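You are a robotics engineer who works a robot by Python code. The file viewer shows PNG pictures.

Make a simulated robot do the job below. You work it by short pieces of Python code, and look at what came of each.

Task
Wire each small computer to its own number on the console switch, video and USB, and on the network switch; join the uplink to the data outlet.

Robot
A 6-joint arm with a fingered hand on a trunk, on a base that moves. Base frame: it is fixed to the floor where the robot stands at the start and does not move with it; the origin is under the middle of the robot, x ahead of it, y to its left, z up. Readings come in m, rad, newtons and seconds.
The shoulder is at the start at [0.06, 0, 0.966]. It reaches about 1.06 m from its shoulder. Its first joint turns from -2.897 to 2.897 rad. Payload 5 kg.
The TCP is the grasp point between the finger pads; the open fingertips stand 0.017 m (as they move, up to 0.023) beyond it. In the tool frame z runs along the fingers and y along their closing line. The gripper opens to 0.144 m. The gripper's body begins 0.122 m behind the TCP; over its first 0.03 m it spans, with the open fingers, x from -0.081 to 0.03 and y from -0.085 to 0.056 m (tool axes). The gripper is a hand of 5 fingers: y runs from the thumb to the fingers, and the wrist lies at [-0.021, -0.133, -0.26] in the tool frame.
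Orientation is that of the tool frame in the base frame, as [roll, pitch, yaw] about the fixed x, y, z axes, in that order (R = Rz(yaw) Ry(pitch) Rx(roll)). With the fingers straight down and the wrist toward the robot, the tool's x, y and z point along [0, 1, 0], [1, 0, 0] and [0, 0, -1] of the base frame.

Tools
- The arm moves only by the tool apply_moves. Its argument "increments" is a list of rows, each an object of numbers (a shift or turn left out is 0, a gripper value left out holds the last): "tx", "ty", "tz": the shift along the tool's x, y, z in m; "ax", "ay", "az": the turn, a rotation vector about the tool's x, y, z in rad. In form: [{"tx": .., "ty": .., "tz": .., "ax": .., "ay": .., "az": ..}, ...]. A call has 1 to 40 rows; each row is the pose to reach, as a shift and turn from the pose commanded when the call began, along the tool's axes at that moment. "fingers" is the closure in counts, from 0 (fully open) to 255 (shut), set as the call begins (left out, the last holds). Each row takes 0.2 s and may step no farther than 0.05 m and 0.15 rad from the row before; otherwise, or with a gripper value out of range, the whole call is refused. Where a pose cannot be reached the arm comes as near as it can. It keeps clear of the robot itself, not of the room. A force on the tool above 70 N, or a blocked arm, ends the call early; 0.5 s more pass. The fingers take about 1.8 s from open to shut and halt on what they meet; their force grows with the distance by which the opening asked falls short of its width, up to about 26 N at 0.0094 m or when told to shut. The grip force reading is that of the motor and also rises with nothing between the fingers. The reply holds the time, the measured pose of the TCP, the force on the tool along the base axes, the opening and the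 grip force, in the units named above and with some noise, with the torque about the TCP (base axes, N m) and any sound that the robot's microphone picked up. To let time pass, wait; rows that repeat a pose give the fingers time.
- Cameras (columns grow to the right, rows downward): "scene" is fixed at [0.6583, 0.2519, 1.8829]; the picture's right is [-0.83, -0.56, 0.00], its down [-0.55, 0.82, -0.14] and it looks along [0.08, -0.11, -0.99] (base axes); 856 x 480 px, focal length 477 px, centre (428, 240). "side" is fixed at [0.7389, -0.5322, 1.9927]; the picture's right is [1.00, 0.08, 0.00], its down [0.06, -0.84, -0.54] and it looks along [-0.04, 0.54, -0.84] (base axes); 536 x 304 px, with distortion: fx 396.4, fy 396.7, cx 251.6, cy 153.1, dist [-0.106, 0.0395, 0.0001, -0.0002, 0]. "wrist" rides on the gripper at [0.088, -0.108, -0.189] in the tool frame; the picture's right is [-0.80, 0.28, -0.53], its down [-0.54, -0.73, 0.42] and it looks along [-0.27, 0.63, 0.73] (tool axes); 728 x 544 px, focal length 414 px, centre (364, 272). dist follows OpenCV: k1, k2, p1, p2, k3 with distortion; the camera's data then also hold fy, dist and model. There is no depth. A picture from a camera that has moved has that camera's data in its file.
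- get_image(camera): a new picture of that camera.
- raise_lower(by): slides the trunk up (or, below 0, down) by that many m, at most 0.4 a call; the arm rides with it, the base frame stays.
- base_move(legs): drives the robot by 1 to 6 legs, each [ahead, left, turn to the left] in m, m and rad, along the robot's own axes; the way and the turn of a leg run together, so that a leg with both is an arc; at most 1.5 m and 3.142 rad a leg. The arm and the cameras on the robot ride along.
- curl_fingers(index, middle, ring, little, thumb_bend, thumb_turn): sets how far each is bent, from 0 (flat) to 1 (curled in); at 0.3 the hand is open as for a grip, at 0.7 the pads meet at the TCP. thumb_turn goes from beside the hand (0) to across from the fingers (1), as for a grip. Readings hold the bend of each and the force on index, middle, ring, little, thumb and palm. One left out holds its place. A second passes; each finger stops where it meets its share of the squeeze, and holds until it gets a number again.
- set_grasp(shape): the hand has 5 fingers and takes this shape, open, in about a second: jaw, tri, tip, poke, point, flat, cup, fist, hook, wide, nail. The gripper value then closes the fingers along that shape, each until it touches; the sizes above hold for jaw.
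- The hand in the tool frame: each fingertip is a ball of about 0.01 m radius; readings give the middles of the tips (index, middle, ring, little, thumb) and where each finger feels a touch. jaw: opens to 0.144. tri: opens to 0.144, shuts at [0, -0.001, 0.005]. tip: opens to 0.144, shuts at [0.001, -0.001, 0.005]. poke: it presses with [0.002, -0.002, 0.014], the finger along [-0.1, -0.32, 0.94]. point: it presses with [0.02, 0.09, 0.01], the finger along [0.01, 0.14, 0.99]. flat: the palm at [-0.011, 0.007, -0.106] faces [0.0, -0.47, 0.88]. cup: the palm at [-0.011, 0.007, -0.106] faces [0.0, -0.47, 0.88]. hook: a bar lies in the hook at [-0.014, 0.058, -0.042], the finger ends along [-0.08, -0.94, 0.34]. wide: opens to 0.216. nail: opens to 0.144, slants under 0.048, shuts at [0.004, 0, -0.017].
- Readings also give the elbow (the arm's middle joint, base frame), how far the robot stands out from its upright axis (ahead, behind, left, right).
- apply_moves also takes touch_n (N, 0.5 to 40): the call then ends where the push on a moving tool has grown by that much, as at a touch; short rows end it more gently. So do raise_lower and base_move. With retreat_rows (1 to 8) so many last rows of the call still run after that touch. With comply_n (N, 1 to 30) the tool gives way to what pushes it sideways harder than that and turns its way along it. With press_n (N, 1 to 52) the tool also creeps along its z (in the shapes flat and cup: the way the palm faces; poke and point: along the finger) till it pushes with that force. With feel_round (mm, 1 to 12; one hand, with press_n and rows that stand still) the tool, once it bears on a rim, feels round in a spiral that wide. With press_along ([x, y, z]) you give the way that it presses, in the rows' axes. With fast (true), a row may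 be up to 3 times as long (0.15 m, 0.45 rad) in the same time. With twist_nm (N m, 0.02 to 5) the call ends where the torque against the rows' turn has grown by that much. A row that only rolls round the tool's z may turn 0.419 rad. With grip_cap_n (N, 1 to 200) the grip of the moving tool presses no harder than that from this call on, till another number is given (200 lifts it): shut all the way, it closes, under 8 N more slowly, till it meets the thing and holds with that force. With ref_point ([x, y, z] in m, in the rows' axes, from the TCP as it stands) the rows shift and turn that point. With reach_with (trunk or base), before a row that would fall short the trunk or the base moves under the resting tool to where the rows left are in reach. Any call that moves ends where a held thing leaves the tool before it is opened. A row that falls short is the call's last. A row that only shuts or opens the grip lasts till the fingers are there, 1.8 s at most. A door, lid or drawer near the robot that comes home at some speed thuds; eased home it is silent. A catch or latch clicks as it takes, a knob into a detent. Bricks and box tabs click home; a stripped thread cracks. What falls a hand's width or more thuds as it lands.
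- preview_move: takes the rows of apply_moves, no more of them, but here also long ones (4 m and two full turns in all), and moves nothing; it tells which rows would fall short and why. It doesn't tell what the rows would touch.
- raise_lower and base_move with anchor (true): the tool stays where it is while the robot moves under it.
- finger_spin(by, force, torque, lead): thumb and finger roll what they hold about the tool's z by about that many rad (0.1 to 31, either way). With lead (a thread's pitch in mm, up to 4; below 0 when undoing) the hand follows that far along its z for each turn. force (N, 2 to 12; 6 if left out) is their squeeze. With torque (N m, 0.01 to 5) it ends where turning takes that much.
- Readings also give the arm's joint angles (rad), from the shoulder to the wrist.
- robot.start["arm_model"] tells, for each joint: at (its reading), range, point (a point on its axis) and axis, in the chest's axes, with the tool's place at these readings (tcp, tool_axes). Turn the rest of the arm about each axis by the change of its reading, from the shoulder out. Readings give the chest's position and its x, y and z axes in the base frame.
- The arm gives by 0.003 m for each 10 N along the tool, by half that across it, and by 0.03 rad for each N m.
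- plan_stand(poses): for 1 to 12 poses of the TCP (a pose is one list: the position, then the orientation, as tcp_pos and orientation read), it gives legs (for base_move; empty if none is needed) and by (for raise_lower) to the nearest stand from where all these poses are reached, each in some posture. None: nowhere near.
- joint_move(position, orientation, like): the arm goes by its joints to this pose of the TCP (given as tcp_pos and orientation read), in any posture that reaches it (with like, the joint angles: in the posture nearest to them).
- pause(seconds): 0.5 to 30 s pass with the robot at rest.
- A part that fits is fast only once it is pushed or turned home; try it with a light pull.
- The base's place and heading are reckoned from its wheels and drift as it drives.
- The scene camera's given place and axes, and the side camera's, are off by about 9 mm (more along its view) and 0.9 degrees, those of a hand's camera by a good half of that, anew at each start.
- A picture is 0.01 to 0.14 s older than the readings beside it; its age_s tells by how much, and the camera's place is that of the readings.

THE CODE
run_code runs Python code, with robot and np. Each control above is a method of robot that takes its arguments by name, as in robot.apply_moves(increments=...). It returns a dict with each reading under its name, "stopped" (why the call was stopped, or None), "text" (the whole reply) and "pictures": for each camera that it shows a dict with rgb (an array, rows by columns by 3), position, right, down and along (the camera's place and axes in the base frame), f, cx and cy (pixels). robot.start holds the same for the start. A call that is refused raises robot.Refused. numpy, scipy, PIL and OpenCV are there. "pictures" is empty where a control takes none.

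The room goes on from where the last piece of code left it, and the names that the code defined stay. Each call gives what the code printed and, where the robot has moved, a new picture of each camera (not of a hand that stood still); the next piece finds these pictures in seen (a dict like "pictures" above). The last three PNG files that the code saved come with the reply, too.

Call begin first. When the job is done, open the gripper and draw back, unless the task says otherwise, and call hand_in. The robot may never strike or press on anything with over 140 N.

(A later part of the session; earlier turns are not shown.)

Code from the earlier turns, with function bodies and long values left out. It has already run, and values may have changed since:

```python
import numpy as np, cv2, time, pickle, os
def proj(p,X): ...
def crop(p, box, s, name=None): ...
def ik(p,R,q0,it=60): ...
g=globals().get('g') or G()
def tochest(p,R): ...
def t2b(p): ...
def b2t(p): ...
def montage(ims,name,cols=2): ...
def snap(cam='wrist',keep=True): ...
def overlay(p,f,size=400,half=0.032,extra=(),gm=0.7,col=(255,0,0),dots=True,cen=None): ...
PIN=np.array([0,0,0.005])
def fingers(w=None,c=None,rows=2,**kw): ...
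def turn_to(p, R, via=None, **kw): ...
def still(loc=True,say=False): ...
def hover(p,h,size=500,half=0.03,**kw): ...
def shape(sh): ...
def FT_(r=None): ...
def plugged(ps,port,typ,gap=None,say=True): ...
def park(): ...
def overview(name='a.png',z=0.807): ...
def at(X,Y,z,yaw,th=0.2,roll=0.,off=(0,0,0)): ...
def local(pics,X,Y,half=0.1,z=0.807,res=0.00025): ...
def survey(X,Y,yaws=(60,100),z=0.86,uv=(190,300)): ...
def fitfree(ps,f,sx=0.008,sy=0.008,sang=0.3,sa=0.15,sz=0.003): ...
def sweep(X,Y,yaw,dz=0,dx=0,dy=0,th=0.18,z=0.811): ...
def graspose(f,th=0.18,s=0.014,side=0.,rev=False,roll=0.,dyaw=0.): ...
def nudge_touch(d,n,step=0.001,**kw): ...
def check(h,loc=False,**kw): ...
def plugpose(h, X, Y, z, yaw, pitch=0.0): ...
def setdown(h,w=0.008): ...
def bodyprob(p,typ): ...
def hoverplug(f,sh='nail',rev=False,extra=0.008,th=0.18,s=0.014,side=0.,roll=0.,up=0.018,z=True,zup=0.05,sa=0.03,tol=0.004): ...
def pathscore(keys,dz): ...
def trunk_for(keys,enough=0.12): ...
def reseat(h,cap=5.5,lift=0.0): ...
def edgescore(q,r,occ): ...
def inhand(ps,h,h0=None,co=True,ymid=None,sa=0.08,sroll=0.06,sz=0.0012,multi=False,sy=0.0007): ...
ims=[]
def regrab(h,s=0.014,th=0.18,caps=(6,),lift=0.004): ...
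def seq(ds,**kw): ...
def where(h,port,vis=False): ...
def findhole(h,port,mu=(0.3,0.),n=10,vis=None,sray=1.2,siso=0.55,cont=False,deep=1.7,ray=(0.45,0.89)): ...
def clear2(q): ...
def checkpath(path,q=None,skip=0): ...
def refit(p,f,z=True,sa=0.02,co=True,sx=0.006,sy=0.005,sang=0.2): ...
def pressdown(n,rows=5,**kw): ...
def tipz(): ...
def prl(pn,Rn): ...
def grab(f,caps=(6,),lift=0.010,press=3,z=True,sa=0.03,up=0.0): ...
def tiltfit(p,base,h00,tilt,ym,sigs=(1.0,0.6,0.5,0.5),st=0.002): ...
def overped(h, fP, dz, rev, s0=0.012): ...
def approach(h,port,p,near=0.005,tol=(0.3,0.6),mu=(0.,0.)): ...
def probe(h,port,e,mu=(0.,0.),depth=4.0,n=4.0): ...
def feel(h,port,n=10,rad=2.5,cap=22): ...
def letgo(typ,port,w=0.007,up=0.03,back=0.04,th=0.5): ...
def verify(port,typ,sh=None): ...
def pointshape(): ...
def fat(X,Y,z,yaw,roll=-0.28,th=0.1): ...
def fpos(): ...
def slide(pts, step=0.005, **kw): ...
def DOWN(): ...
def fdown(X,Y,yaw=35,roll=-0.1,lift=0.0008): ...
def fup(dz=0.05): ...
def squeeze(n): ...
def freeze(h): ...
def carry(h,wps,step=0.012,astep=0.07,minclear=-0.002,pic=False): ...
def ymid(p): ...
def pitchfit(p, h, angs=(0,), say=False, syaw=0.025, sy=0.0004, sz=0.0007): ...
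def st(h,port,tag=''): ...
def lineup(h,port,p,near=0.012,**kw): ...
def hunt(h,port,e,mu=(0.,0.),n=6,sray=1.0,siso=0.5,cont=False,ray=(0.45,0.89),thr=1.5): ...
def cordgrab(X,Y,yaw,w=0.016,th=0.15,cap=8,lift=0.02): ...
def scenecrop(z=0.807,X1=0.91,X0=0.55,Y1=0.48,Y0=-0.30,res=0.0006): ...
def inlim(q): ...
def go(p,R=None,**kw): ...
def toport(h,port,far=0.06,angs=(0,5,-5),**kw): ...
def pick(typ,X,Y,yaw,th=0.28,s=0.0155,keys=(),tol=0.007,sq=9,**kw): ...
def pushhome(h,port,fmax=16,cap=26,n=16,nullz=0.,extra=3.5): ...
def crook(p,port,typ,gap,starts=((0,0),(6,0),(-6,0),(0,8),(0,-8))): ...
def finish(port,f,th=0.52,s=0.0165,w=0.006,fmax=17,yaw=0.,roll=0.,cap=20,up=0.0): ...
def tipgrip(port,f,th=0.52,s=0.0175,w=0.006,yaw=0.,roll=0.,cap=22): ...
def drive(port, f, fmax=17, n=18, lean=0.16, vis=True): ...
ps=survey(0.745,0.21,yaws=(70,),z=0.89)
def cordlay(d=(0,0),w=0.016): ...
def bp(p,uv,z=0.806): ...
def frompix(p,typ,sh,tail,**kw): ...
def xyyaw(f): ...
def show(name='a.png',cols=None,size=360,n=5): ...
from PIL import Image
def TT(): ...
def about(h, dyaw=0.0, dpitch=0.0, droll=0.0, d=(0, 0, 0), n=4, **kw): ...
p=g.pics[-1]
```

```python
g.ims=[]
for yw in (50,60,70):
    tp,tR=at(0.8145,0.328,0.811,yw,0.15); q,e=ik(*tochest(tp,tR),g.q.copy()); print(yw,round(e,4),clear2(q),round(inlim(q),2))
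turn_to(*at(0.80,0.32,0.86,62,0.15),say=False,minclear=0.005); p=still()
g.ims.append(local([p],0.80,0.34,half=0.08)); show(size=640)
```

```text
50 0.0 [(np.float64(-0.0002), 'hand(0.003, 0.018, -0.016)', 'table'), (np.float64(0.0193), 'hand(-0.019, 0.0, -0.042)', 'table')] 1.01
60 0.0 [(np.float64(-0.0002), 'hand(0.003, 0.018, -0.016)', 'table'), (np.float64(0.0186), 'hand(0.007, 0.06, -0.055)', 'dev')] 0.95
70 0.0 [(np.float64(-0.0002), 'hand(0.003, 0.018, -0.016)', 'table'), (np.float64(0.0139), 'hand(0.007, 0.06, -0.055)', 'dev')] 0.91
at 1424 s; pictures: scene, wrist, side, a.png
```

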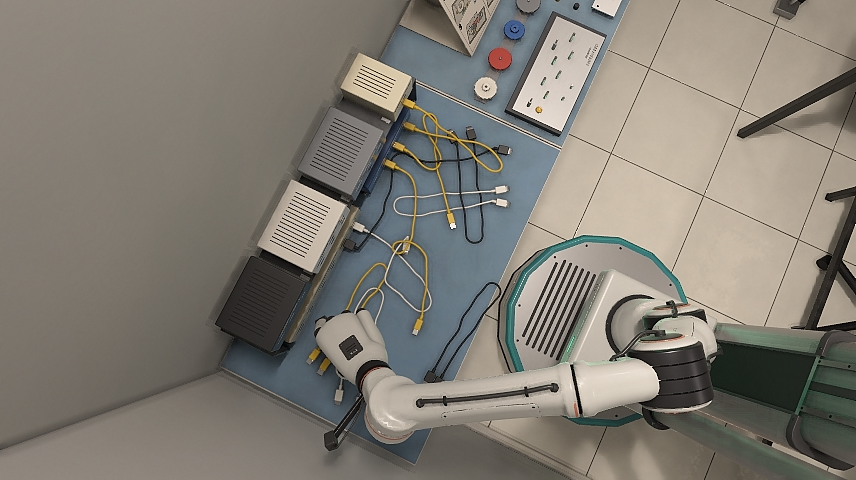

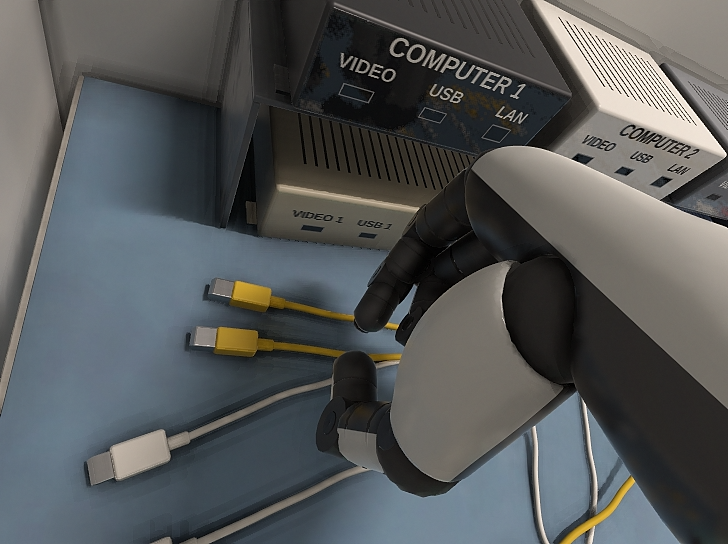

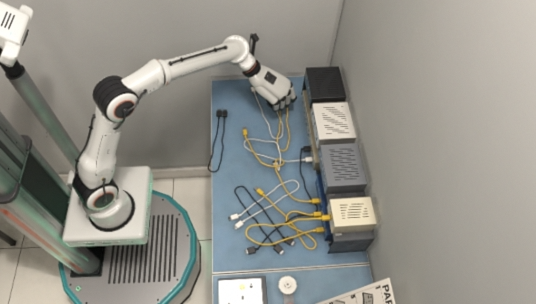

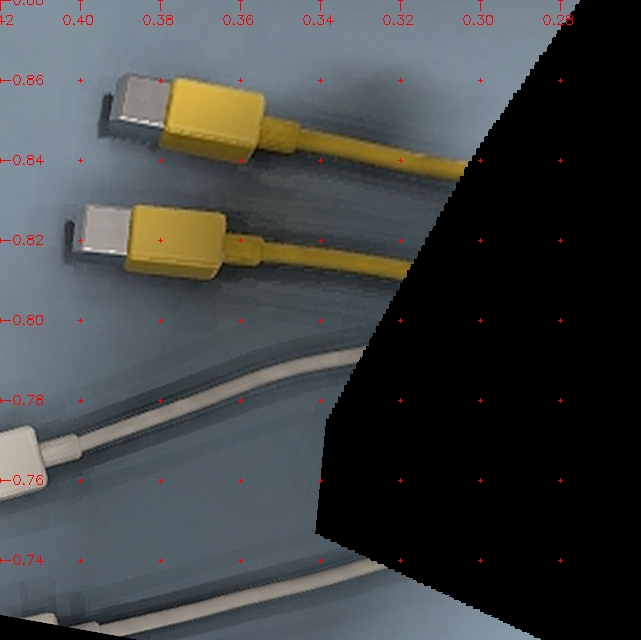

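```python
g.ims=[]
cordgrab(0.8168,0.340,58,w=0.013,lift=0.012)
show()
```

```text
down t 1431.0 ballz [11.1 12.3] touch-tip [None, [-5.5, 8.2, 12.1]] ff 0.0 1.5 F [-0.2 -0.5  2. ] w 0.0136
shut t 1432.9 ballz [ 9.3 10.9] touch-tip [[-1.8, 0.0, 9.5], [-5.2, 8.0, 11.1]] ff 1.9 0.4 F [ 0.5 -0.9  3.4] w 0.0
up t 1434.4 ballz [18.8 20. ] touch-tip [None, None] ff 0.0 0.1 F [0.7 0.2 1. ] w 0.0
Traceback (most recent call last):
  File "code179", line 3, in <module>
    show()
    ~~~~^^
  File "code166", line 2, in show
    ims=[cv2.resize(np.asarray(i),(int(i.shape[1]*size/i.shape[0]),size),interpolation=cv2.INTER_AREA) for i in g.ims[-n:]]
                                       ^^^^^^^
AttributeError: 'Image' object has no attribute 'shape'. Did you mean: 'save'?
at 1435 s; pictures: scene, wrist, side
```

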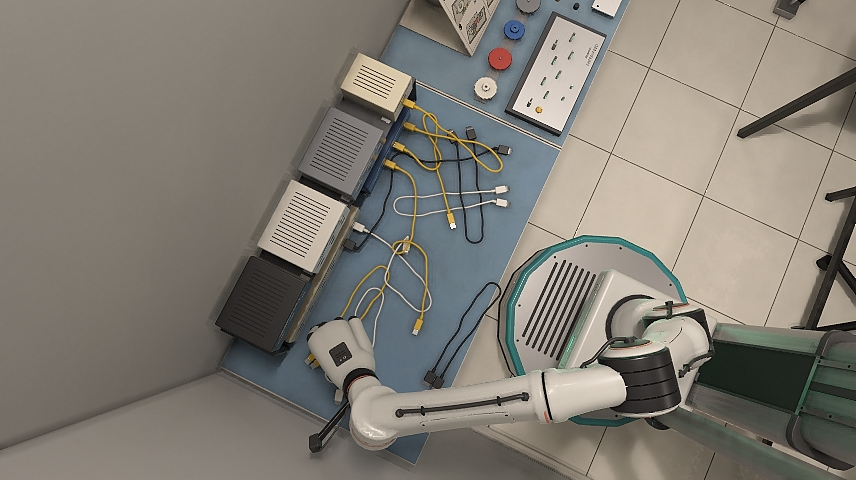

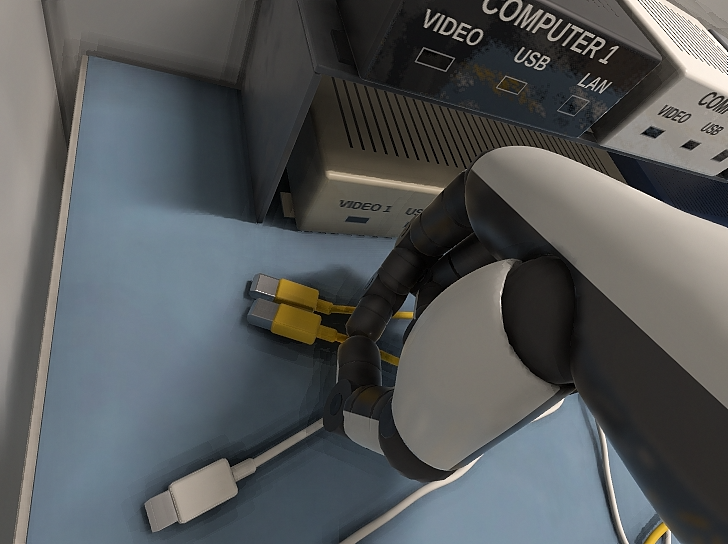

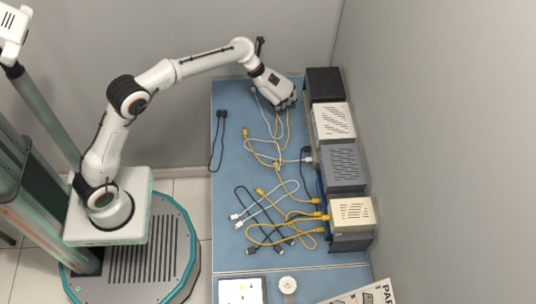

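```python
def show(name='a.png',cols=None,size=360,n=5):
    ims=[np.asarray(i) for i in g.ims[-n:]]
    ims=[cv2.resize(i,(int(i.shape[1]*size/i.shape[0]),size),interpolation=cv2.INTER_AREA) for i in ims]
    if ims: Image.fromarray(np.hstack(ims)).save(name)
    g.ims=[]
def cordmove(wps,step=0.008,th=0.15):
    for X,Y,z,yw in wps:
        go(*at(X,Y,z,yw,th),step=step,astep=0.06,minclear=-0.003,say=False); print((X,Y,z,yw),FT_().round(1),g.r['finger forces'][0],g.r['width'])
        g.ims.append(crop(snap(keep=False),(200,220,460,480),1.5))
g.ims=[]
cordmove([(0.808,0.335,0.845,72),(0.795,0.33,0.875,85),(0.74,0.34,0.875,100),(0.68,0.345,0.872,112)])
show()
```

```text
(0.808, 0.335, 0.845, 72) [0.1 0.2 0.9] 0.0 0.0
(0.795, 0.33, 0.875, 85) [ 0.6  0.7 -0.2] 0.1 0.0
(0.74, 0.34, 0.875, 100) [-0.5 -0.7 -0.7] 0.0 0.0
(0.68, 0.345, 0.872, 112) [0.4 0.5 0.5] 0.1 0.0
at 1442 s; pictures: scene, wrist, side, a.png
```

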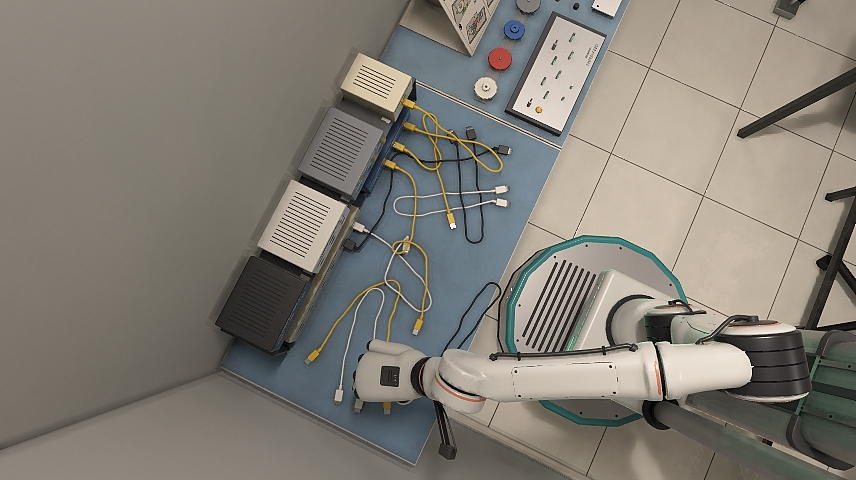

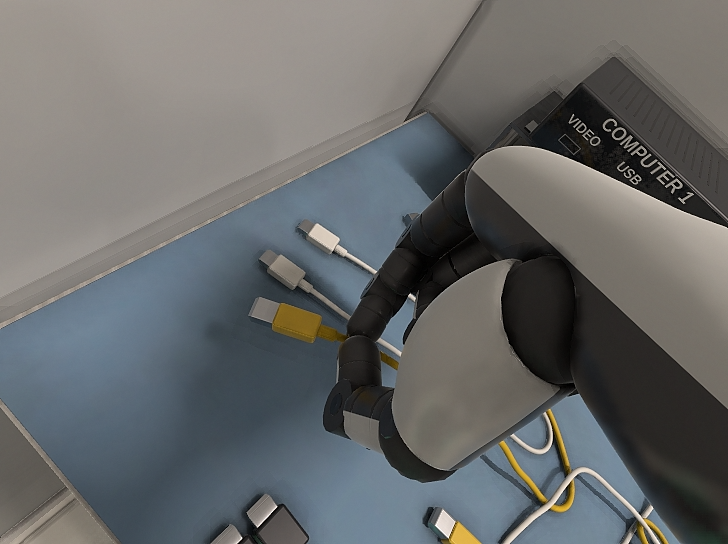

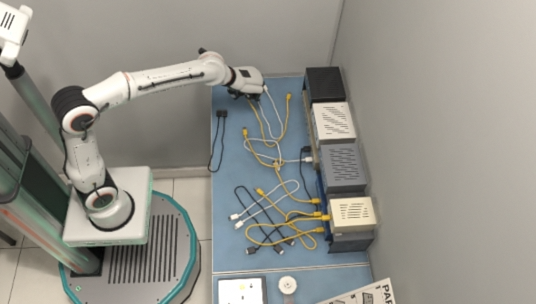

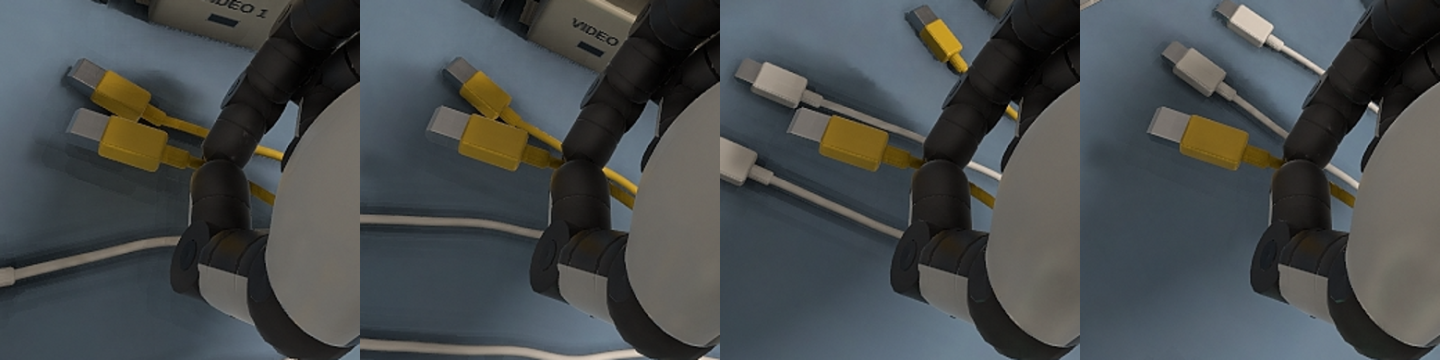

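```python
g.ims=[]
cordmove([(0.66,0.355,0.845,120)])
p=cordlay((0,0))
c=b2t(g.p+g.R@PIN); print(c)
show()
```

```text
(0.66, 0.355, 0.845, 120) [0.9 0.7 0.7] 0.0 0.0
laid t 1446.9 ballz [8.5 9.8] touch-tip [[-1.5, -0.2, 10.2], None] ff 0.4 0.0 F [0.8 0.6 1.3] w 0.0
[0.6615 0.3563 0.8511]
at 1450 s; pictures: scene, wrist, side, a.png
```

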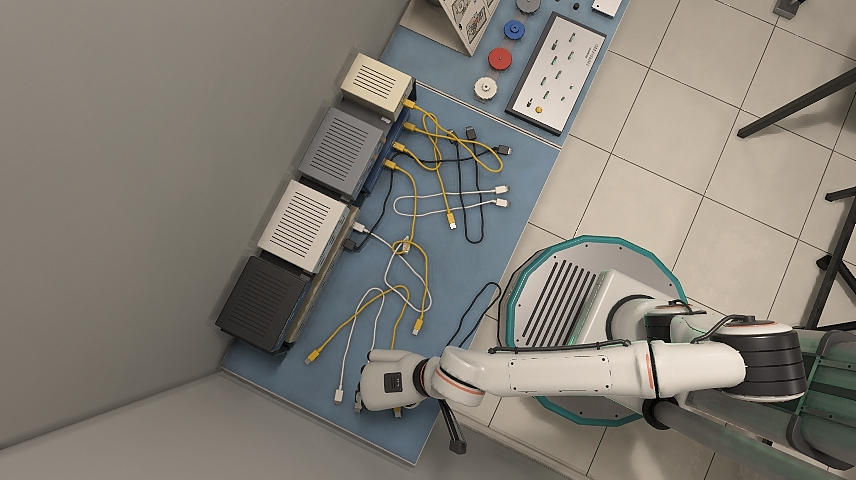

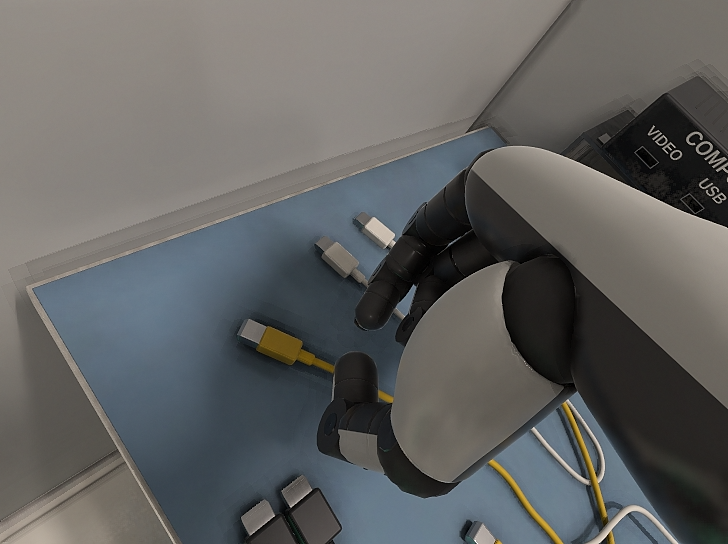

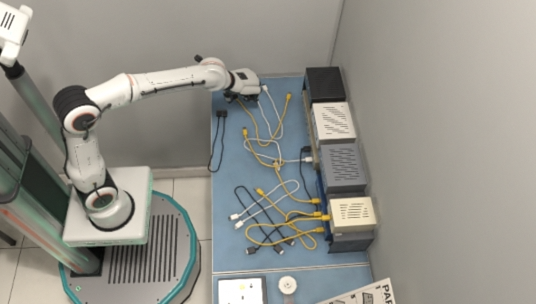

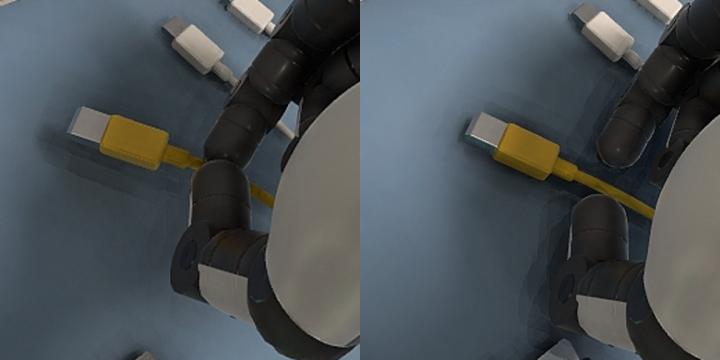

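```python
g.ims=[]
f=frompix(p,'Y',(262,337),(313,360)); X,Y,yw=xyyaw(f)
keys=[at(0.62,0.36,0.95,100,0.36),at(0.66,0.22,0.92,60,0.36),at(0.78,-0.02,0.86,0,0.36),at(0.88,-0.038,0.824,0,0.36)]
h=pick('Y',X,Y,yw,th=0.36,s=0.017,keys=keys,roll=-0.04)
h=carry(h,[(0.615,0.39,0.86,115),(0.60,0.38,0.94,100),(0.62,0.30,0.95,60)])
show()
```

```text
Y pos [0.6346 0.3959 0.8059] yaw/pitch/roll [123.   -0.3  -0. ] n 1 rms 0.13 sd [0.14 0.11 0.28] moved 0.0008 0.01
trunk 0.24
hover Y pos [0.6356 0.3952 0.8059] yaw/pitch/roll [122.9  -0.2   0.3] n 1 rms 0.17 sd [0.16 0.13 0.28] moved 0.0012 0.01 edge 70 loc None w 0.0213
down t 1459.3 ballz [11.1 11.5] touch-tip [None, [-7.2, -4.1, 10.5]] ff 0.0 2.9 F [-0.3  0.1  2.3] w 0.0223 [0.0, 0.0, 0.0, 0.1, 2.9, 0.0]
height fix -0.0011
open  Y tilt 20.4 yaw -0.7 roll 2.9 pinch(mm) [-17.3  -0.9   5.6] tip [29.9 -1.5 -1.2] rms 0.16 sd [0.16 0.14 0.27 0.81 0.81 0.54]
shut  Y tilt 21.1 yaw -2.3 roll 1.7 pinch(mm) [-17.5  -1.    5.5] tip [29.8 -2.4 -0.9] rms 0.23 sd [0.19 0.23 0.33 0.95 0.89 0.61] 
 t 1462.0 ballz [10.1 11.9] touch-tip [[-0.6, -6.9, 1.3], [-2.9, 5.9, 5.3]] ff 9.4 12.0 F [-1.1 -0.5  2.9] w 0.0086
held  Y tilt 20.7 yaw -1.9 roll 2.6 pinch(mm) [-17.8  -1.6   5.3] tip [30.3 -2.8 -1.2] rms 0.19 sd [0.21 0.29 0.42 1.03 0.92 0.57] ff 4.8 4.8 w 0.0074
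t 1463.6 ballz [20.1 22.4] touch-tip [[-0.2, -7.2, -0.6], [-2.0, 8.7, 2.6]] ff 4.8 4.8 F [-0.4  0.1 -0.2] w 0.0074
cap 18.8 t 1464.3 ballz [20.1 21.4] touch-tip [[-0.3, -7.3, -0.1], [-0.4, 8.4, 1.9]] ff 8.0 7.8 F [ 0.   0.  -0.3] w 0.0066
held  Y tilt 20.9 yaw -2.8 roll 1.6 pinch(mm) [-17.7  -1.4   5.5] tip [30.  -3.1 -0.9] rms 0.21 sd [0.2  0.27 0.4  1.01 0.86 0.56] ff 7.9 7.8 w 0.0065
  (0.615, 0.39, 0.86, 115) t 1466.4 ballz [65.7 65.2] touch-tip [[-1.6, -7.8, 1.6], [-1.1, 8.5, 2.4]] ff 12.3 12.2 F [ 0.5  1.  -0.9] w 0.0067
  (0.6, 0.38, 0.94, 100) t 1468.6 ballz [142.8 143.8] touch-tip [[-0.5, -6.8, 1.5], [-0.5, 8.2, 2.9]] ff 11.2 11.1 F [ 0.2  0.6 -0.2] w 0.0068
  (0.62, 0.3, 0.95, 60) t 1471.7 ballz [150.3 151.4] touch-tip [[0.6, -6.7, 0.5], [-0.7, 8.1, 2.3]] ff 8.2 8.2 F [-0.6 -0.   0.1] w 0.0067
at 1472 s; pictures: scene, wrist, side, a.png
```

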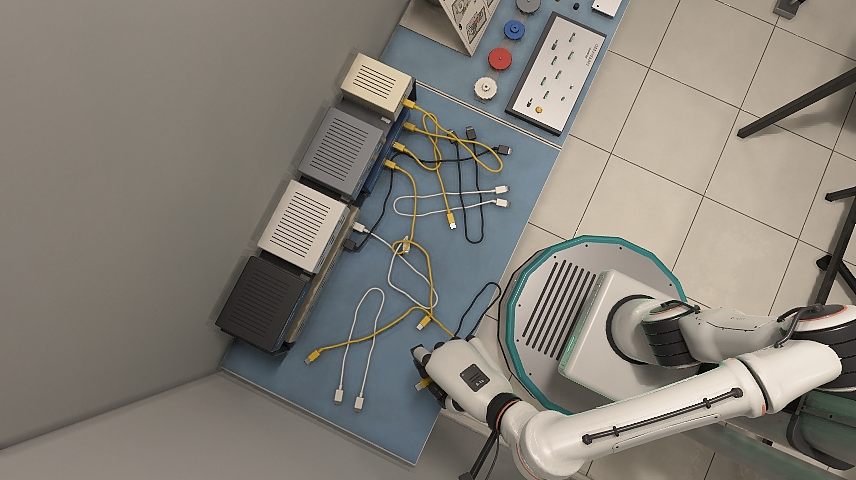

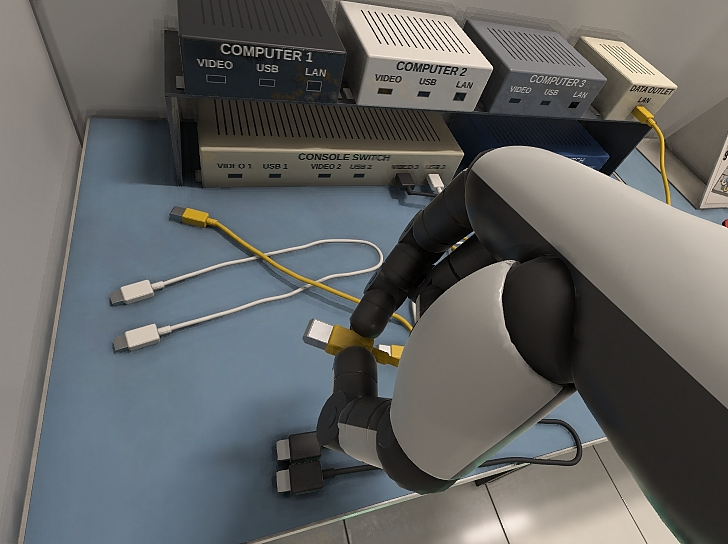

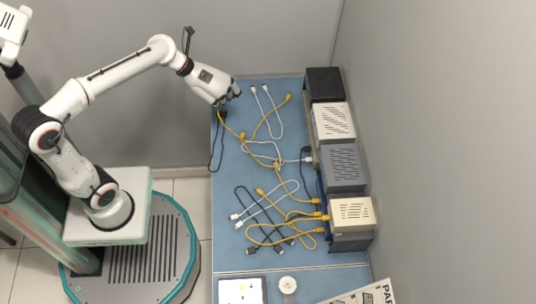

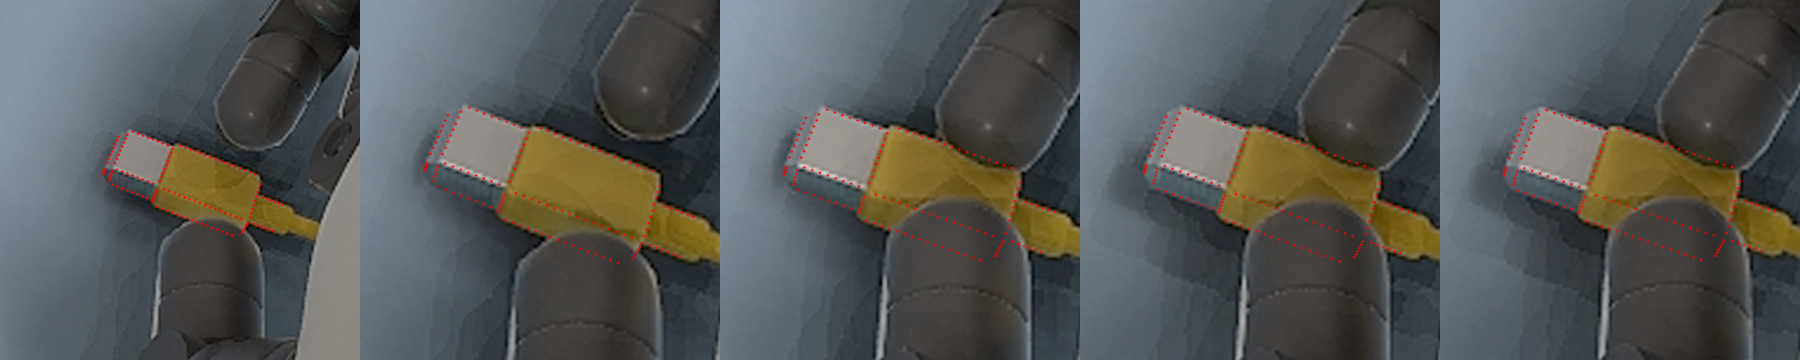

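```python
g.ims=[]
h=carry(h,[(0.69,0.20,0.93,25),(0.77,0.08,0.90,0),(0.81,-0.02,0.87,0)])
assert not g.lost
h=toport(h,'L1',far=0.05)
h=lineup(h,'L1',g.lastp,near=0.014); print(tipz())
e=approach(h,'L1',g.lastp,near=0.005); print(tipz())
ok,e=hunt(h,'L1',e,n=3); print(ok,tipz(),TT())
g.ims.append(hover(g.lastp,h,half=0.05)); show()
```

```text
(0.69, 0.2, 0.93, 25) t 1474.2 ballz [135.3 136.2] touch-tip [[-0.1, -7.0, 2.0], [-0.5, 8.5, 3.2]] ff 8.9 8.8 F [ 0.4  1.3 -0.9] w 0.0067
  (0.77, 0.08, 0.9, 0) t 1477.4 ballz [102.8 103.6] touch-tip [[0.8, -6.5, 1.9], [-0.2, 8.1, 3.2]] ff 8.9 8.6 F [-0.8 -0.2 -0.2] w 0.0067
  (0.81, -0.02, 0.87, 0) t 1479.8 ballz [74.3 75.5] touch-tip [[0.6, -8.3, 1.4], [-1.4, 7.3, 2.6]] ff 8.8 8.6 F [ 0.2  0.4 -0.8] w 0.0067
  far  Y tilt 18.7 yaw -2.2 roll 3.4 pinch(mm) [-18.   -1.2   5.9] tip [30.8 -2.8 -1.6] rms 0.37 sd [0 [-49.5  -1.1   1.1] [-1.  -2.6  1.4] (13, 1.08, array([-0.5, -1.2, -0.9, -0.4, -0.8, -0.1]))
  line Y tilt 18.8 yaw -1.8 roll 3.5 pinch(mm) [-17.9  -1.2   6. ] tip [30.7 -2.6 -1.4] rms 0.34 sd [0 [-14.1  -0.8  -0.3] [-0.4 -0.1  0.5] (10, 1.19, array([-0.1, -0.3, -0.4,  1.2, -1.1, -0.7]))
t 1485.0 ballz [24.2 24.5] touch-tip [[0.4, -7.9, 2.2], [0.0, 7.2, 2.4]] ff 8.7 8.5 F [-0.   0.1  0.2] w 0.0067
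  near [-4.6 -0.1  0.7] [-0.1  0.2 -0.4] (8, 0.16, array([-1.1, -0.7,  0.1,  0. ,  0.1, -0.5]))
  near [-3.8  0.8  0.7] [-0.1  0.2 -0.3] (8, 0.11, array([-0. , -0.5,  0.4, -0.1, -0. ,  0. ]))
  near [-3.5  0.1 -0.2] [-0.   0.2 -0.3] (7, 0.17, array([-0.3, -0.3, -0.1,  0.1,  0.1, -0.2]))
t 1488.9 ballz [23.8 23.6] touch-tip [[0.4, -8.0, 1.3], [-0.9, 7.7, 2.9]] ff 8.6 8.7 F [ 0.3 -0.1 -0.2] w 0.0067
  try (-0.0,-0.0) stop [2.5 0.4 1. ] F [-2.  -0.4  0.7] Ty -0.08 ff 10.2 w 0.0064 
True t 1492.5 ballz [24.5 24.9] touch-tip [[-1.2, -6.9, 1.4], [-1.9, 10.2, 3.1]] ff 10.2 9.8 F [-2.  -0.4  0.7] w 0.0064 [ 0.029 -0.075  0.02 ]
at 1492 s; pictures: scene, wrist, side, a.png
```

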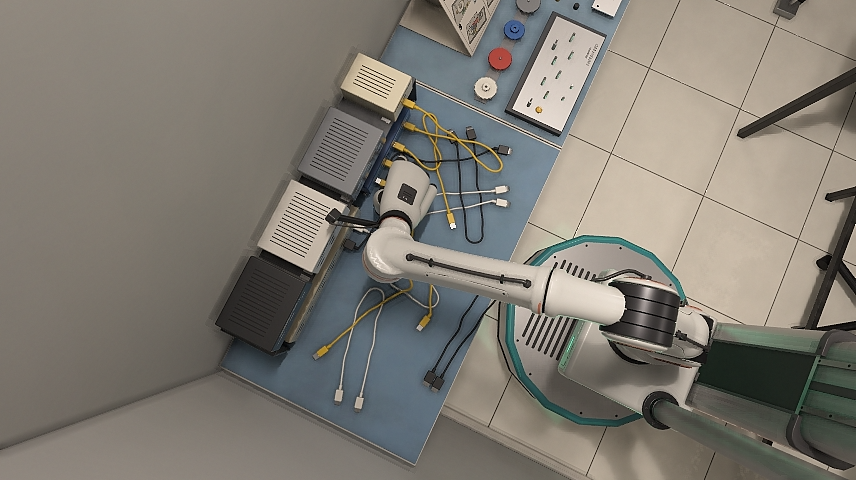

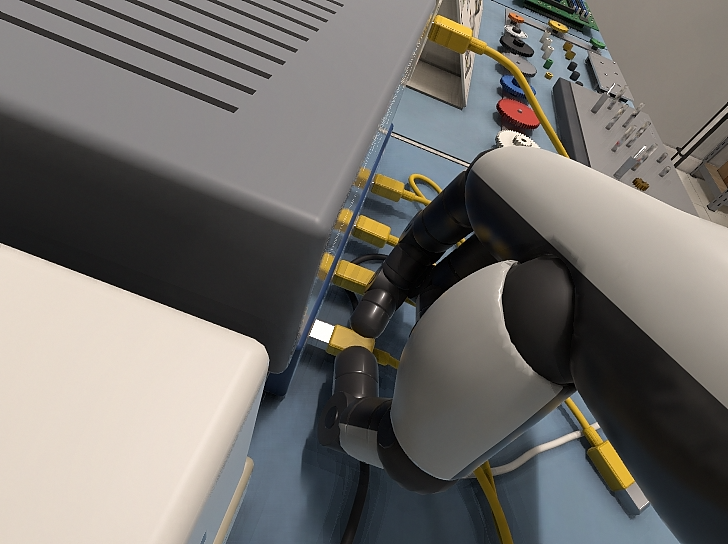

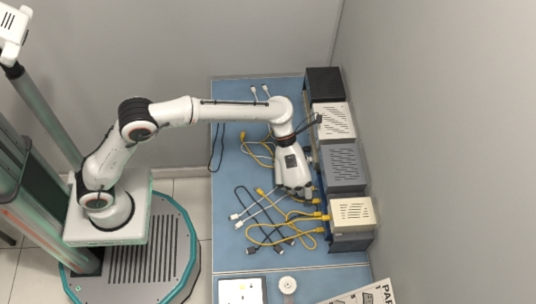

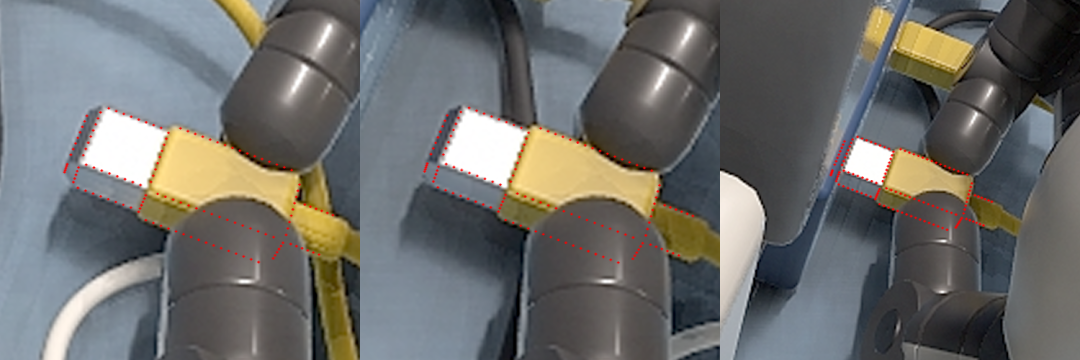

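```python
def nailpush(h,port,n=10,fmax=17,fz0=1.0,emax=None,cap=None):
    w0=g.r['width']; emax=emax or h['D'][3]*1000+3
    for k in range(n):
        F=FT_()
        if cap and F[0]<-9 and g.cap<cap: fingers(c=255,rows=2,grip_cap_n=cap); g.cap=cap; F=FT_()
        seq([(1.3,np.clip(F[1]*0.35,-0.5,0.5),np.clip((F[2]-fz0)*0.3,-0.4,0.4))]*4); e=st(h,port,'push %s'%TT().round(2))
        if FT_()[0]<-fmax or e[0]>emax or g.r['width']<w0-0.0022: break
    print(tipz()); return e
g.snap=False
about(h,droll=2.2,d=(1.0,0,0)); e=st(h,'L1','roll'); print(TT())
e=nailpush(h,'L1',n=4,fmax=8,fz0=1.0)
```

```text
roll [3.7 0.3 1.2] F [-4.5  0.9  2.4] Ty -0.04 ff 21.2 w 0.0062 
[-0.108 -0.045 -0.09 ]
  push [-0.05 -0.09 -0.13] [4.1 0.7 1.6] F [-7.1  0.7  2.2] Ty -0.09 ff 22.0 w 0.0062 
  push [-0.08 -0.1  -0.12] [4.2 0.8 1.6] F [-7.6  0.3  2.5] Ty -0.10 ff 22.0 w 0.0062 
  push [-0.11 -0.06 -0.13] [6.1 1.1 1.7] F [-7.3 -0.1  3.2] Ty -0.06 ff 22.8 w 0.0062 
  push [-0.04 -0.17 -0.1 ] [7.2 0.6 2. ] F [-9.2  0.3  1.7] Ty -0.17 ff 21.0 w 0.0058 
t 1497.0 ballz [24.7 25.4] touch-tip [[-1.7, -6.4, 3.6], [-3.0, 7.7, 5.2]] ff 21.0 17.2 F [-9.2  0.3  1.7] w 0.0058
at 1497 s; pictures: scene, wrist, side
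```

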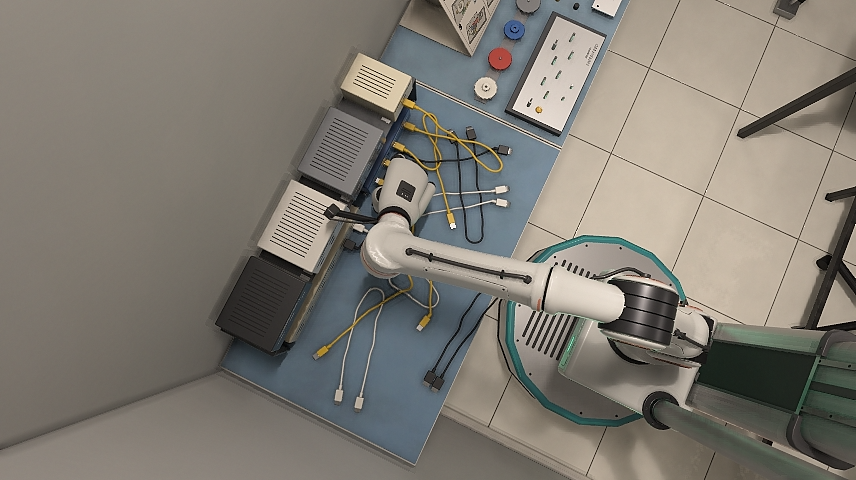

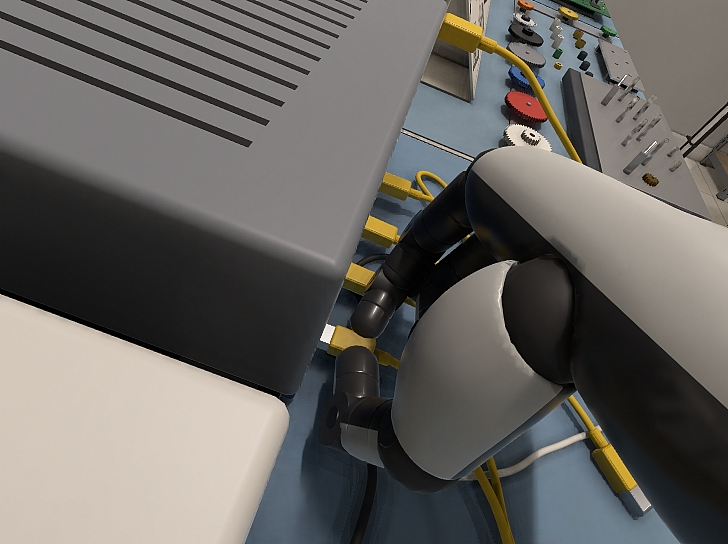

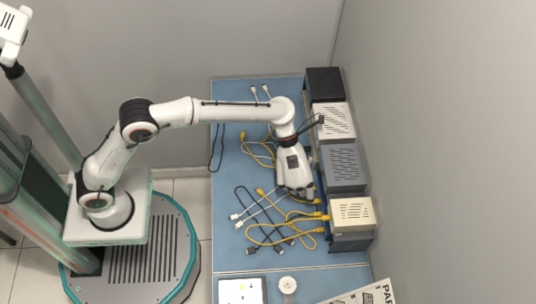

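```python
g.ims=[]
about(h,droll=-1.2,d=(0.6,0,0)); e=st(h,'L1','back')
e=nailpush(h,'L1',n=3,fmax=13,fz0=1.5,emax=10.5)
letgo('Y','L1',w=0.007); f=verify('L1','Y')
assert f['gap']<0.008
f=tipgrip('L1',f)
ok=drive('L1',f,lean=0.22,n=16); print(ok)
show(size=400)
```

```text
back [7.7 0.7 1.5] F [-10.8  -0.3   1.5] Ty -0.12 ff 18.8 w 0.0058 
  push [ 0.   -0.13 -0.02] [8.  0.7 1.7] F [-12.9   0.7   0.8] Ty -0.13 ff 19.4 w 0.0058 
  push [-0.01 -0.18 -0.05] [8.9 1.2 1.8] F [-13.5   0.2   0.8] Ty -0.18 ff 18.5 w 0.0058 
t 1499.7 ballz [25.6 26.2] touch-tip [[-0.3, -7.1, 2.2], [-2.3, 7.8, 6.5]] ff 18.5 16.8 F [-13.5   0.2   0.8] w 0.0058
L1 gap 5.1 mm off [ 0.3 -0.4] ypr [-0.6 -3.6  0.5] rms 0.30
  pinch err [ 0.7 -1.2  0.2] F [0.2 0.1 0.2] [0.0, 0.0, 0.0, 0.0, 0.0, 0.0]
  pinch err [0.  0.3 0.3] F [-0.1  0.6 -0.1] [0.0, 0.0, 0.0, 0.1, 0.1, 0.1]
L1 gap 5.2 mm off [ 0.2 -0.4] ypr [-1.2 -2.7  1. ] rms 0.26
  shut t 1523.6 ballz [18.2 18.5] touch-tip [[-1.0, -7.3, -0.1], [0.6, 7.0, -0.3]] ff 20.8 20.1 F [ 1.4 -0.7  0.1] w 0.008
  push [0. 0. 0.] [-2.3  0.3 -0.2] Tz -0.01 20.3 gap 5.6 ypr [3. 1. 3.] 
  push [ 0.3  0.4 -0.2] [-5.9 -0.6 -0. ] Tz -0.06 21.2 gap 5.5 ypr [2. 1. 3.] 
  push [ 1.   0.3 -0.4] [-7.4 -0.7  0.2] Tz 0.00 21.1 gap 5.0 ypr [3. 0. 3.] 
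  push [ 2.2  0.6 -0.3] [-9.5 -1.5 -0. ] Tz -0.01 21.6 gap 4.1 ypr [2. 1. 3.] 
  push [2.3 0.6 0.1] [-10.9  -0.9  -1.1] Tz -0.02 21.3 gap 4.0 ypr [2. 1. 3.] 
  push [ 4.6  1.7 -0.4] [-9.1 -2.  -0.8] Tz -0.06 22.3 gap 3.5 ypr [ 1. -2.  2.] ['heard: snap']
  push [ 5.7  1.7 -0.7] [-9.2 -1.9 -0. ] Tz -0.05 22.2 gap 2.2 ypr [ 2. -3.  1.] 
  push [ 6.2  1.5 -1.2] [-11.7  -1.4  -0. ] Tz -0.04 22.2 gap 0.1 ypr [ 1. -2.  2.] 
  push [ 6.6  1.5 -1.2] [-14.3  -2.1  -0.1] Tz -0.07 22.7 gap -0.2 ypr [ 1. -1.  3.] 
  push [ 7.1  2.  -1.1] [-16.4  -2.3   0.3] Tz -0.01 22.9 gap -0.2 ypr [ 0. -0.  2.] 
  push [ 9.   2.3 -0.5] [-16.9  -3.4   0. ] Tz -0.15 23.5 gap -0.3 ypr [ 1. -0.  2.] 
  push [ 9.5  2.4 -0.4] [-18.2  -3.6   0.3] Tz -0.15 23.8 gap -0.4 ypr [1. 0. 2.] 
True
at 1535 s; pictures: scene, wrist, side, a.png
```

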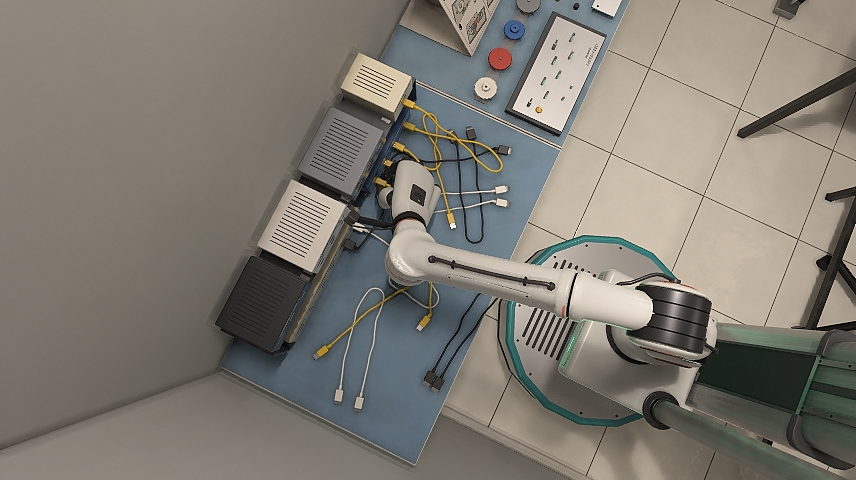

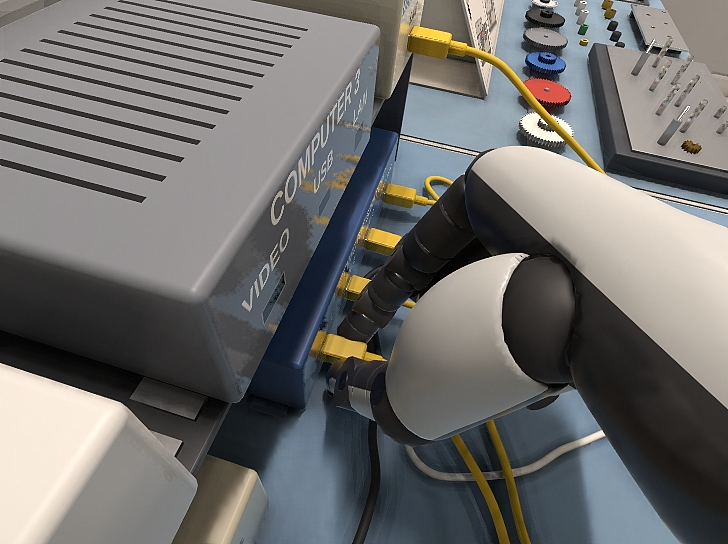

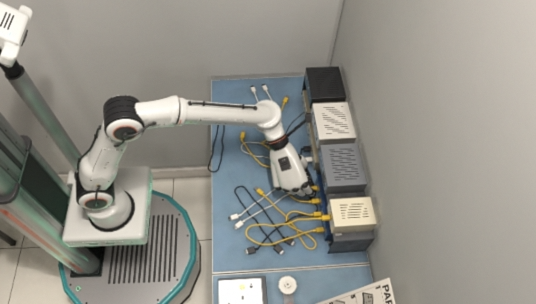

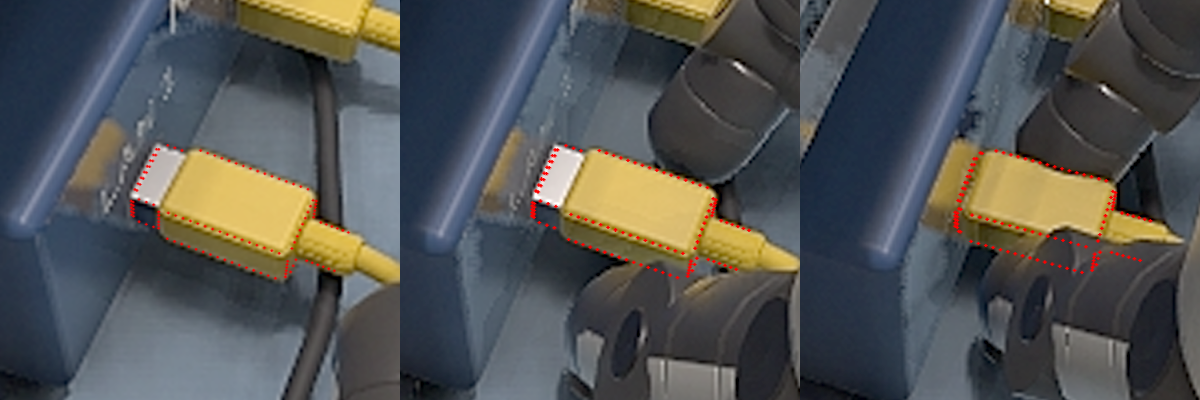

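```python
g.ims=[]
letgo('Y','L1',w=0.006); f=verify('L1','Y')
f=verify('L2','Y'); f=verify('L3','Y')
# uplink: seen from farther left, to keep under the outlet's cord
tp,tR=at(0.845,-0.135,0.853,0,th=0.5); go(tp,tR,step=0.01,minclear=0.0,say=False); p=still(); f=plugged(p,'UP','Y'); g.ims.append(overlay(p,f,500,0.035,dots=False))
show(size=400)
```

```text
L1 gap -0.2 mm off [ 0.1 -0.1] ypr [ 0.2 -0.1  1.3] rms 0.36
L2 gap 0.1 mm off [ 0. -0.] ypr [ 0.1 -2.2  1.1] rms 0.36
L3 gap 0.2 mm off [ 0.  -0.3] ypr [-0.5 -2.4  0.2] rms 0.37
UP gap 1.0 mm off [-0.4  0. ] ypr [ 2.1  0.6 -0. ] rms 0.43
at 1548 s; pictures: scene, wrist, side, a.png
```

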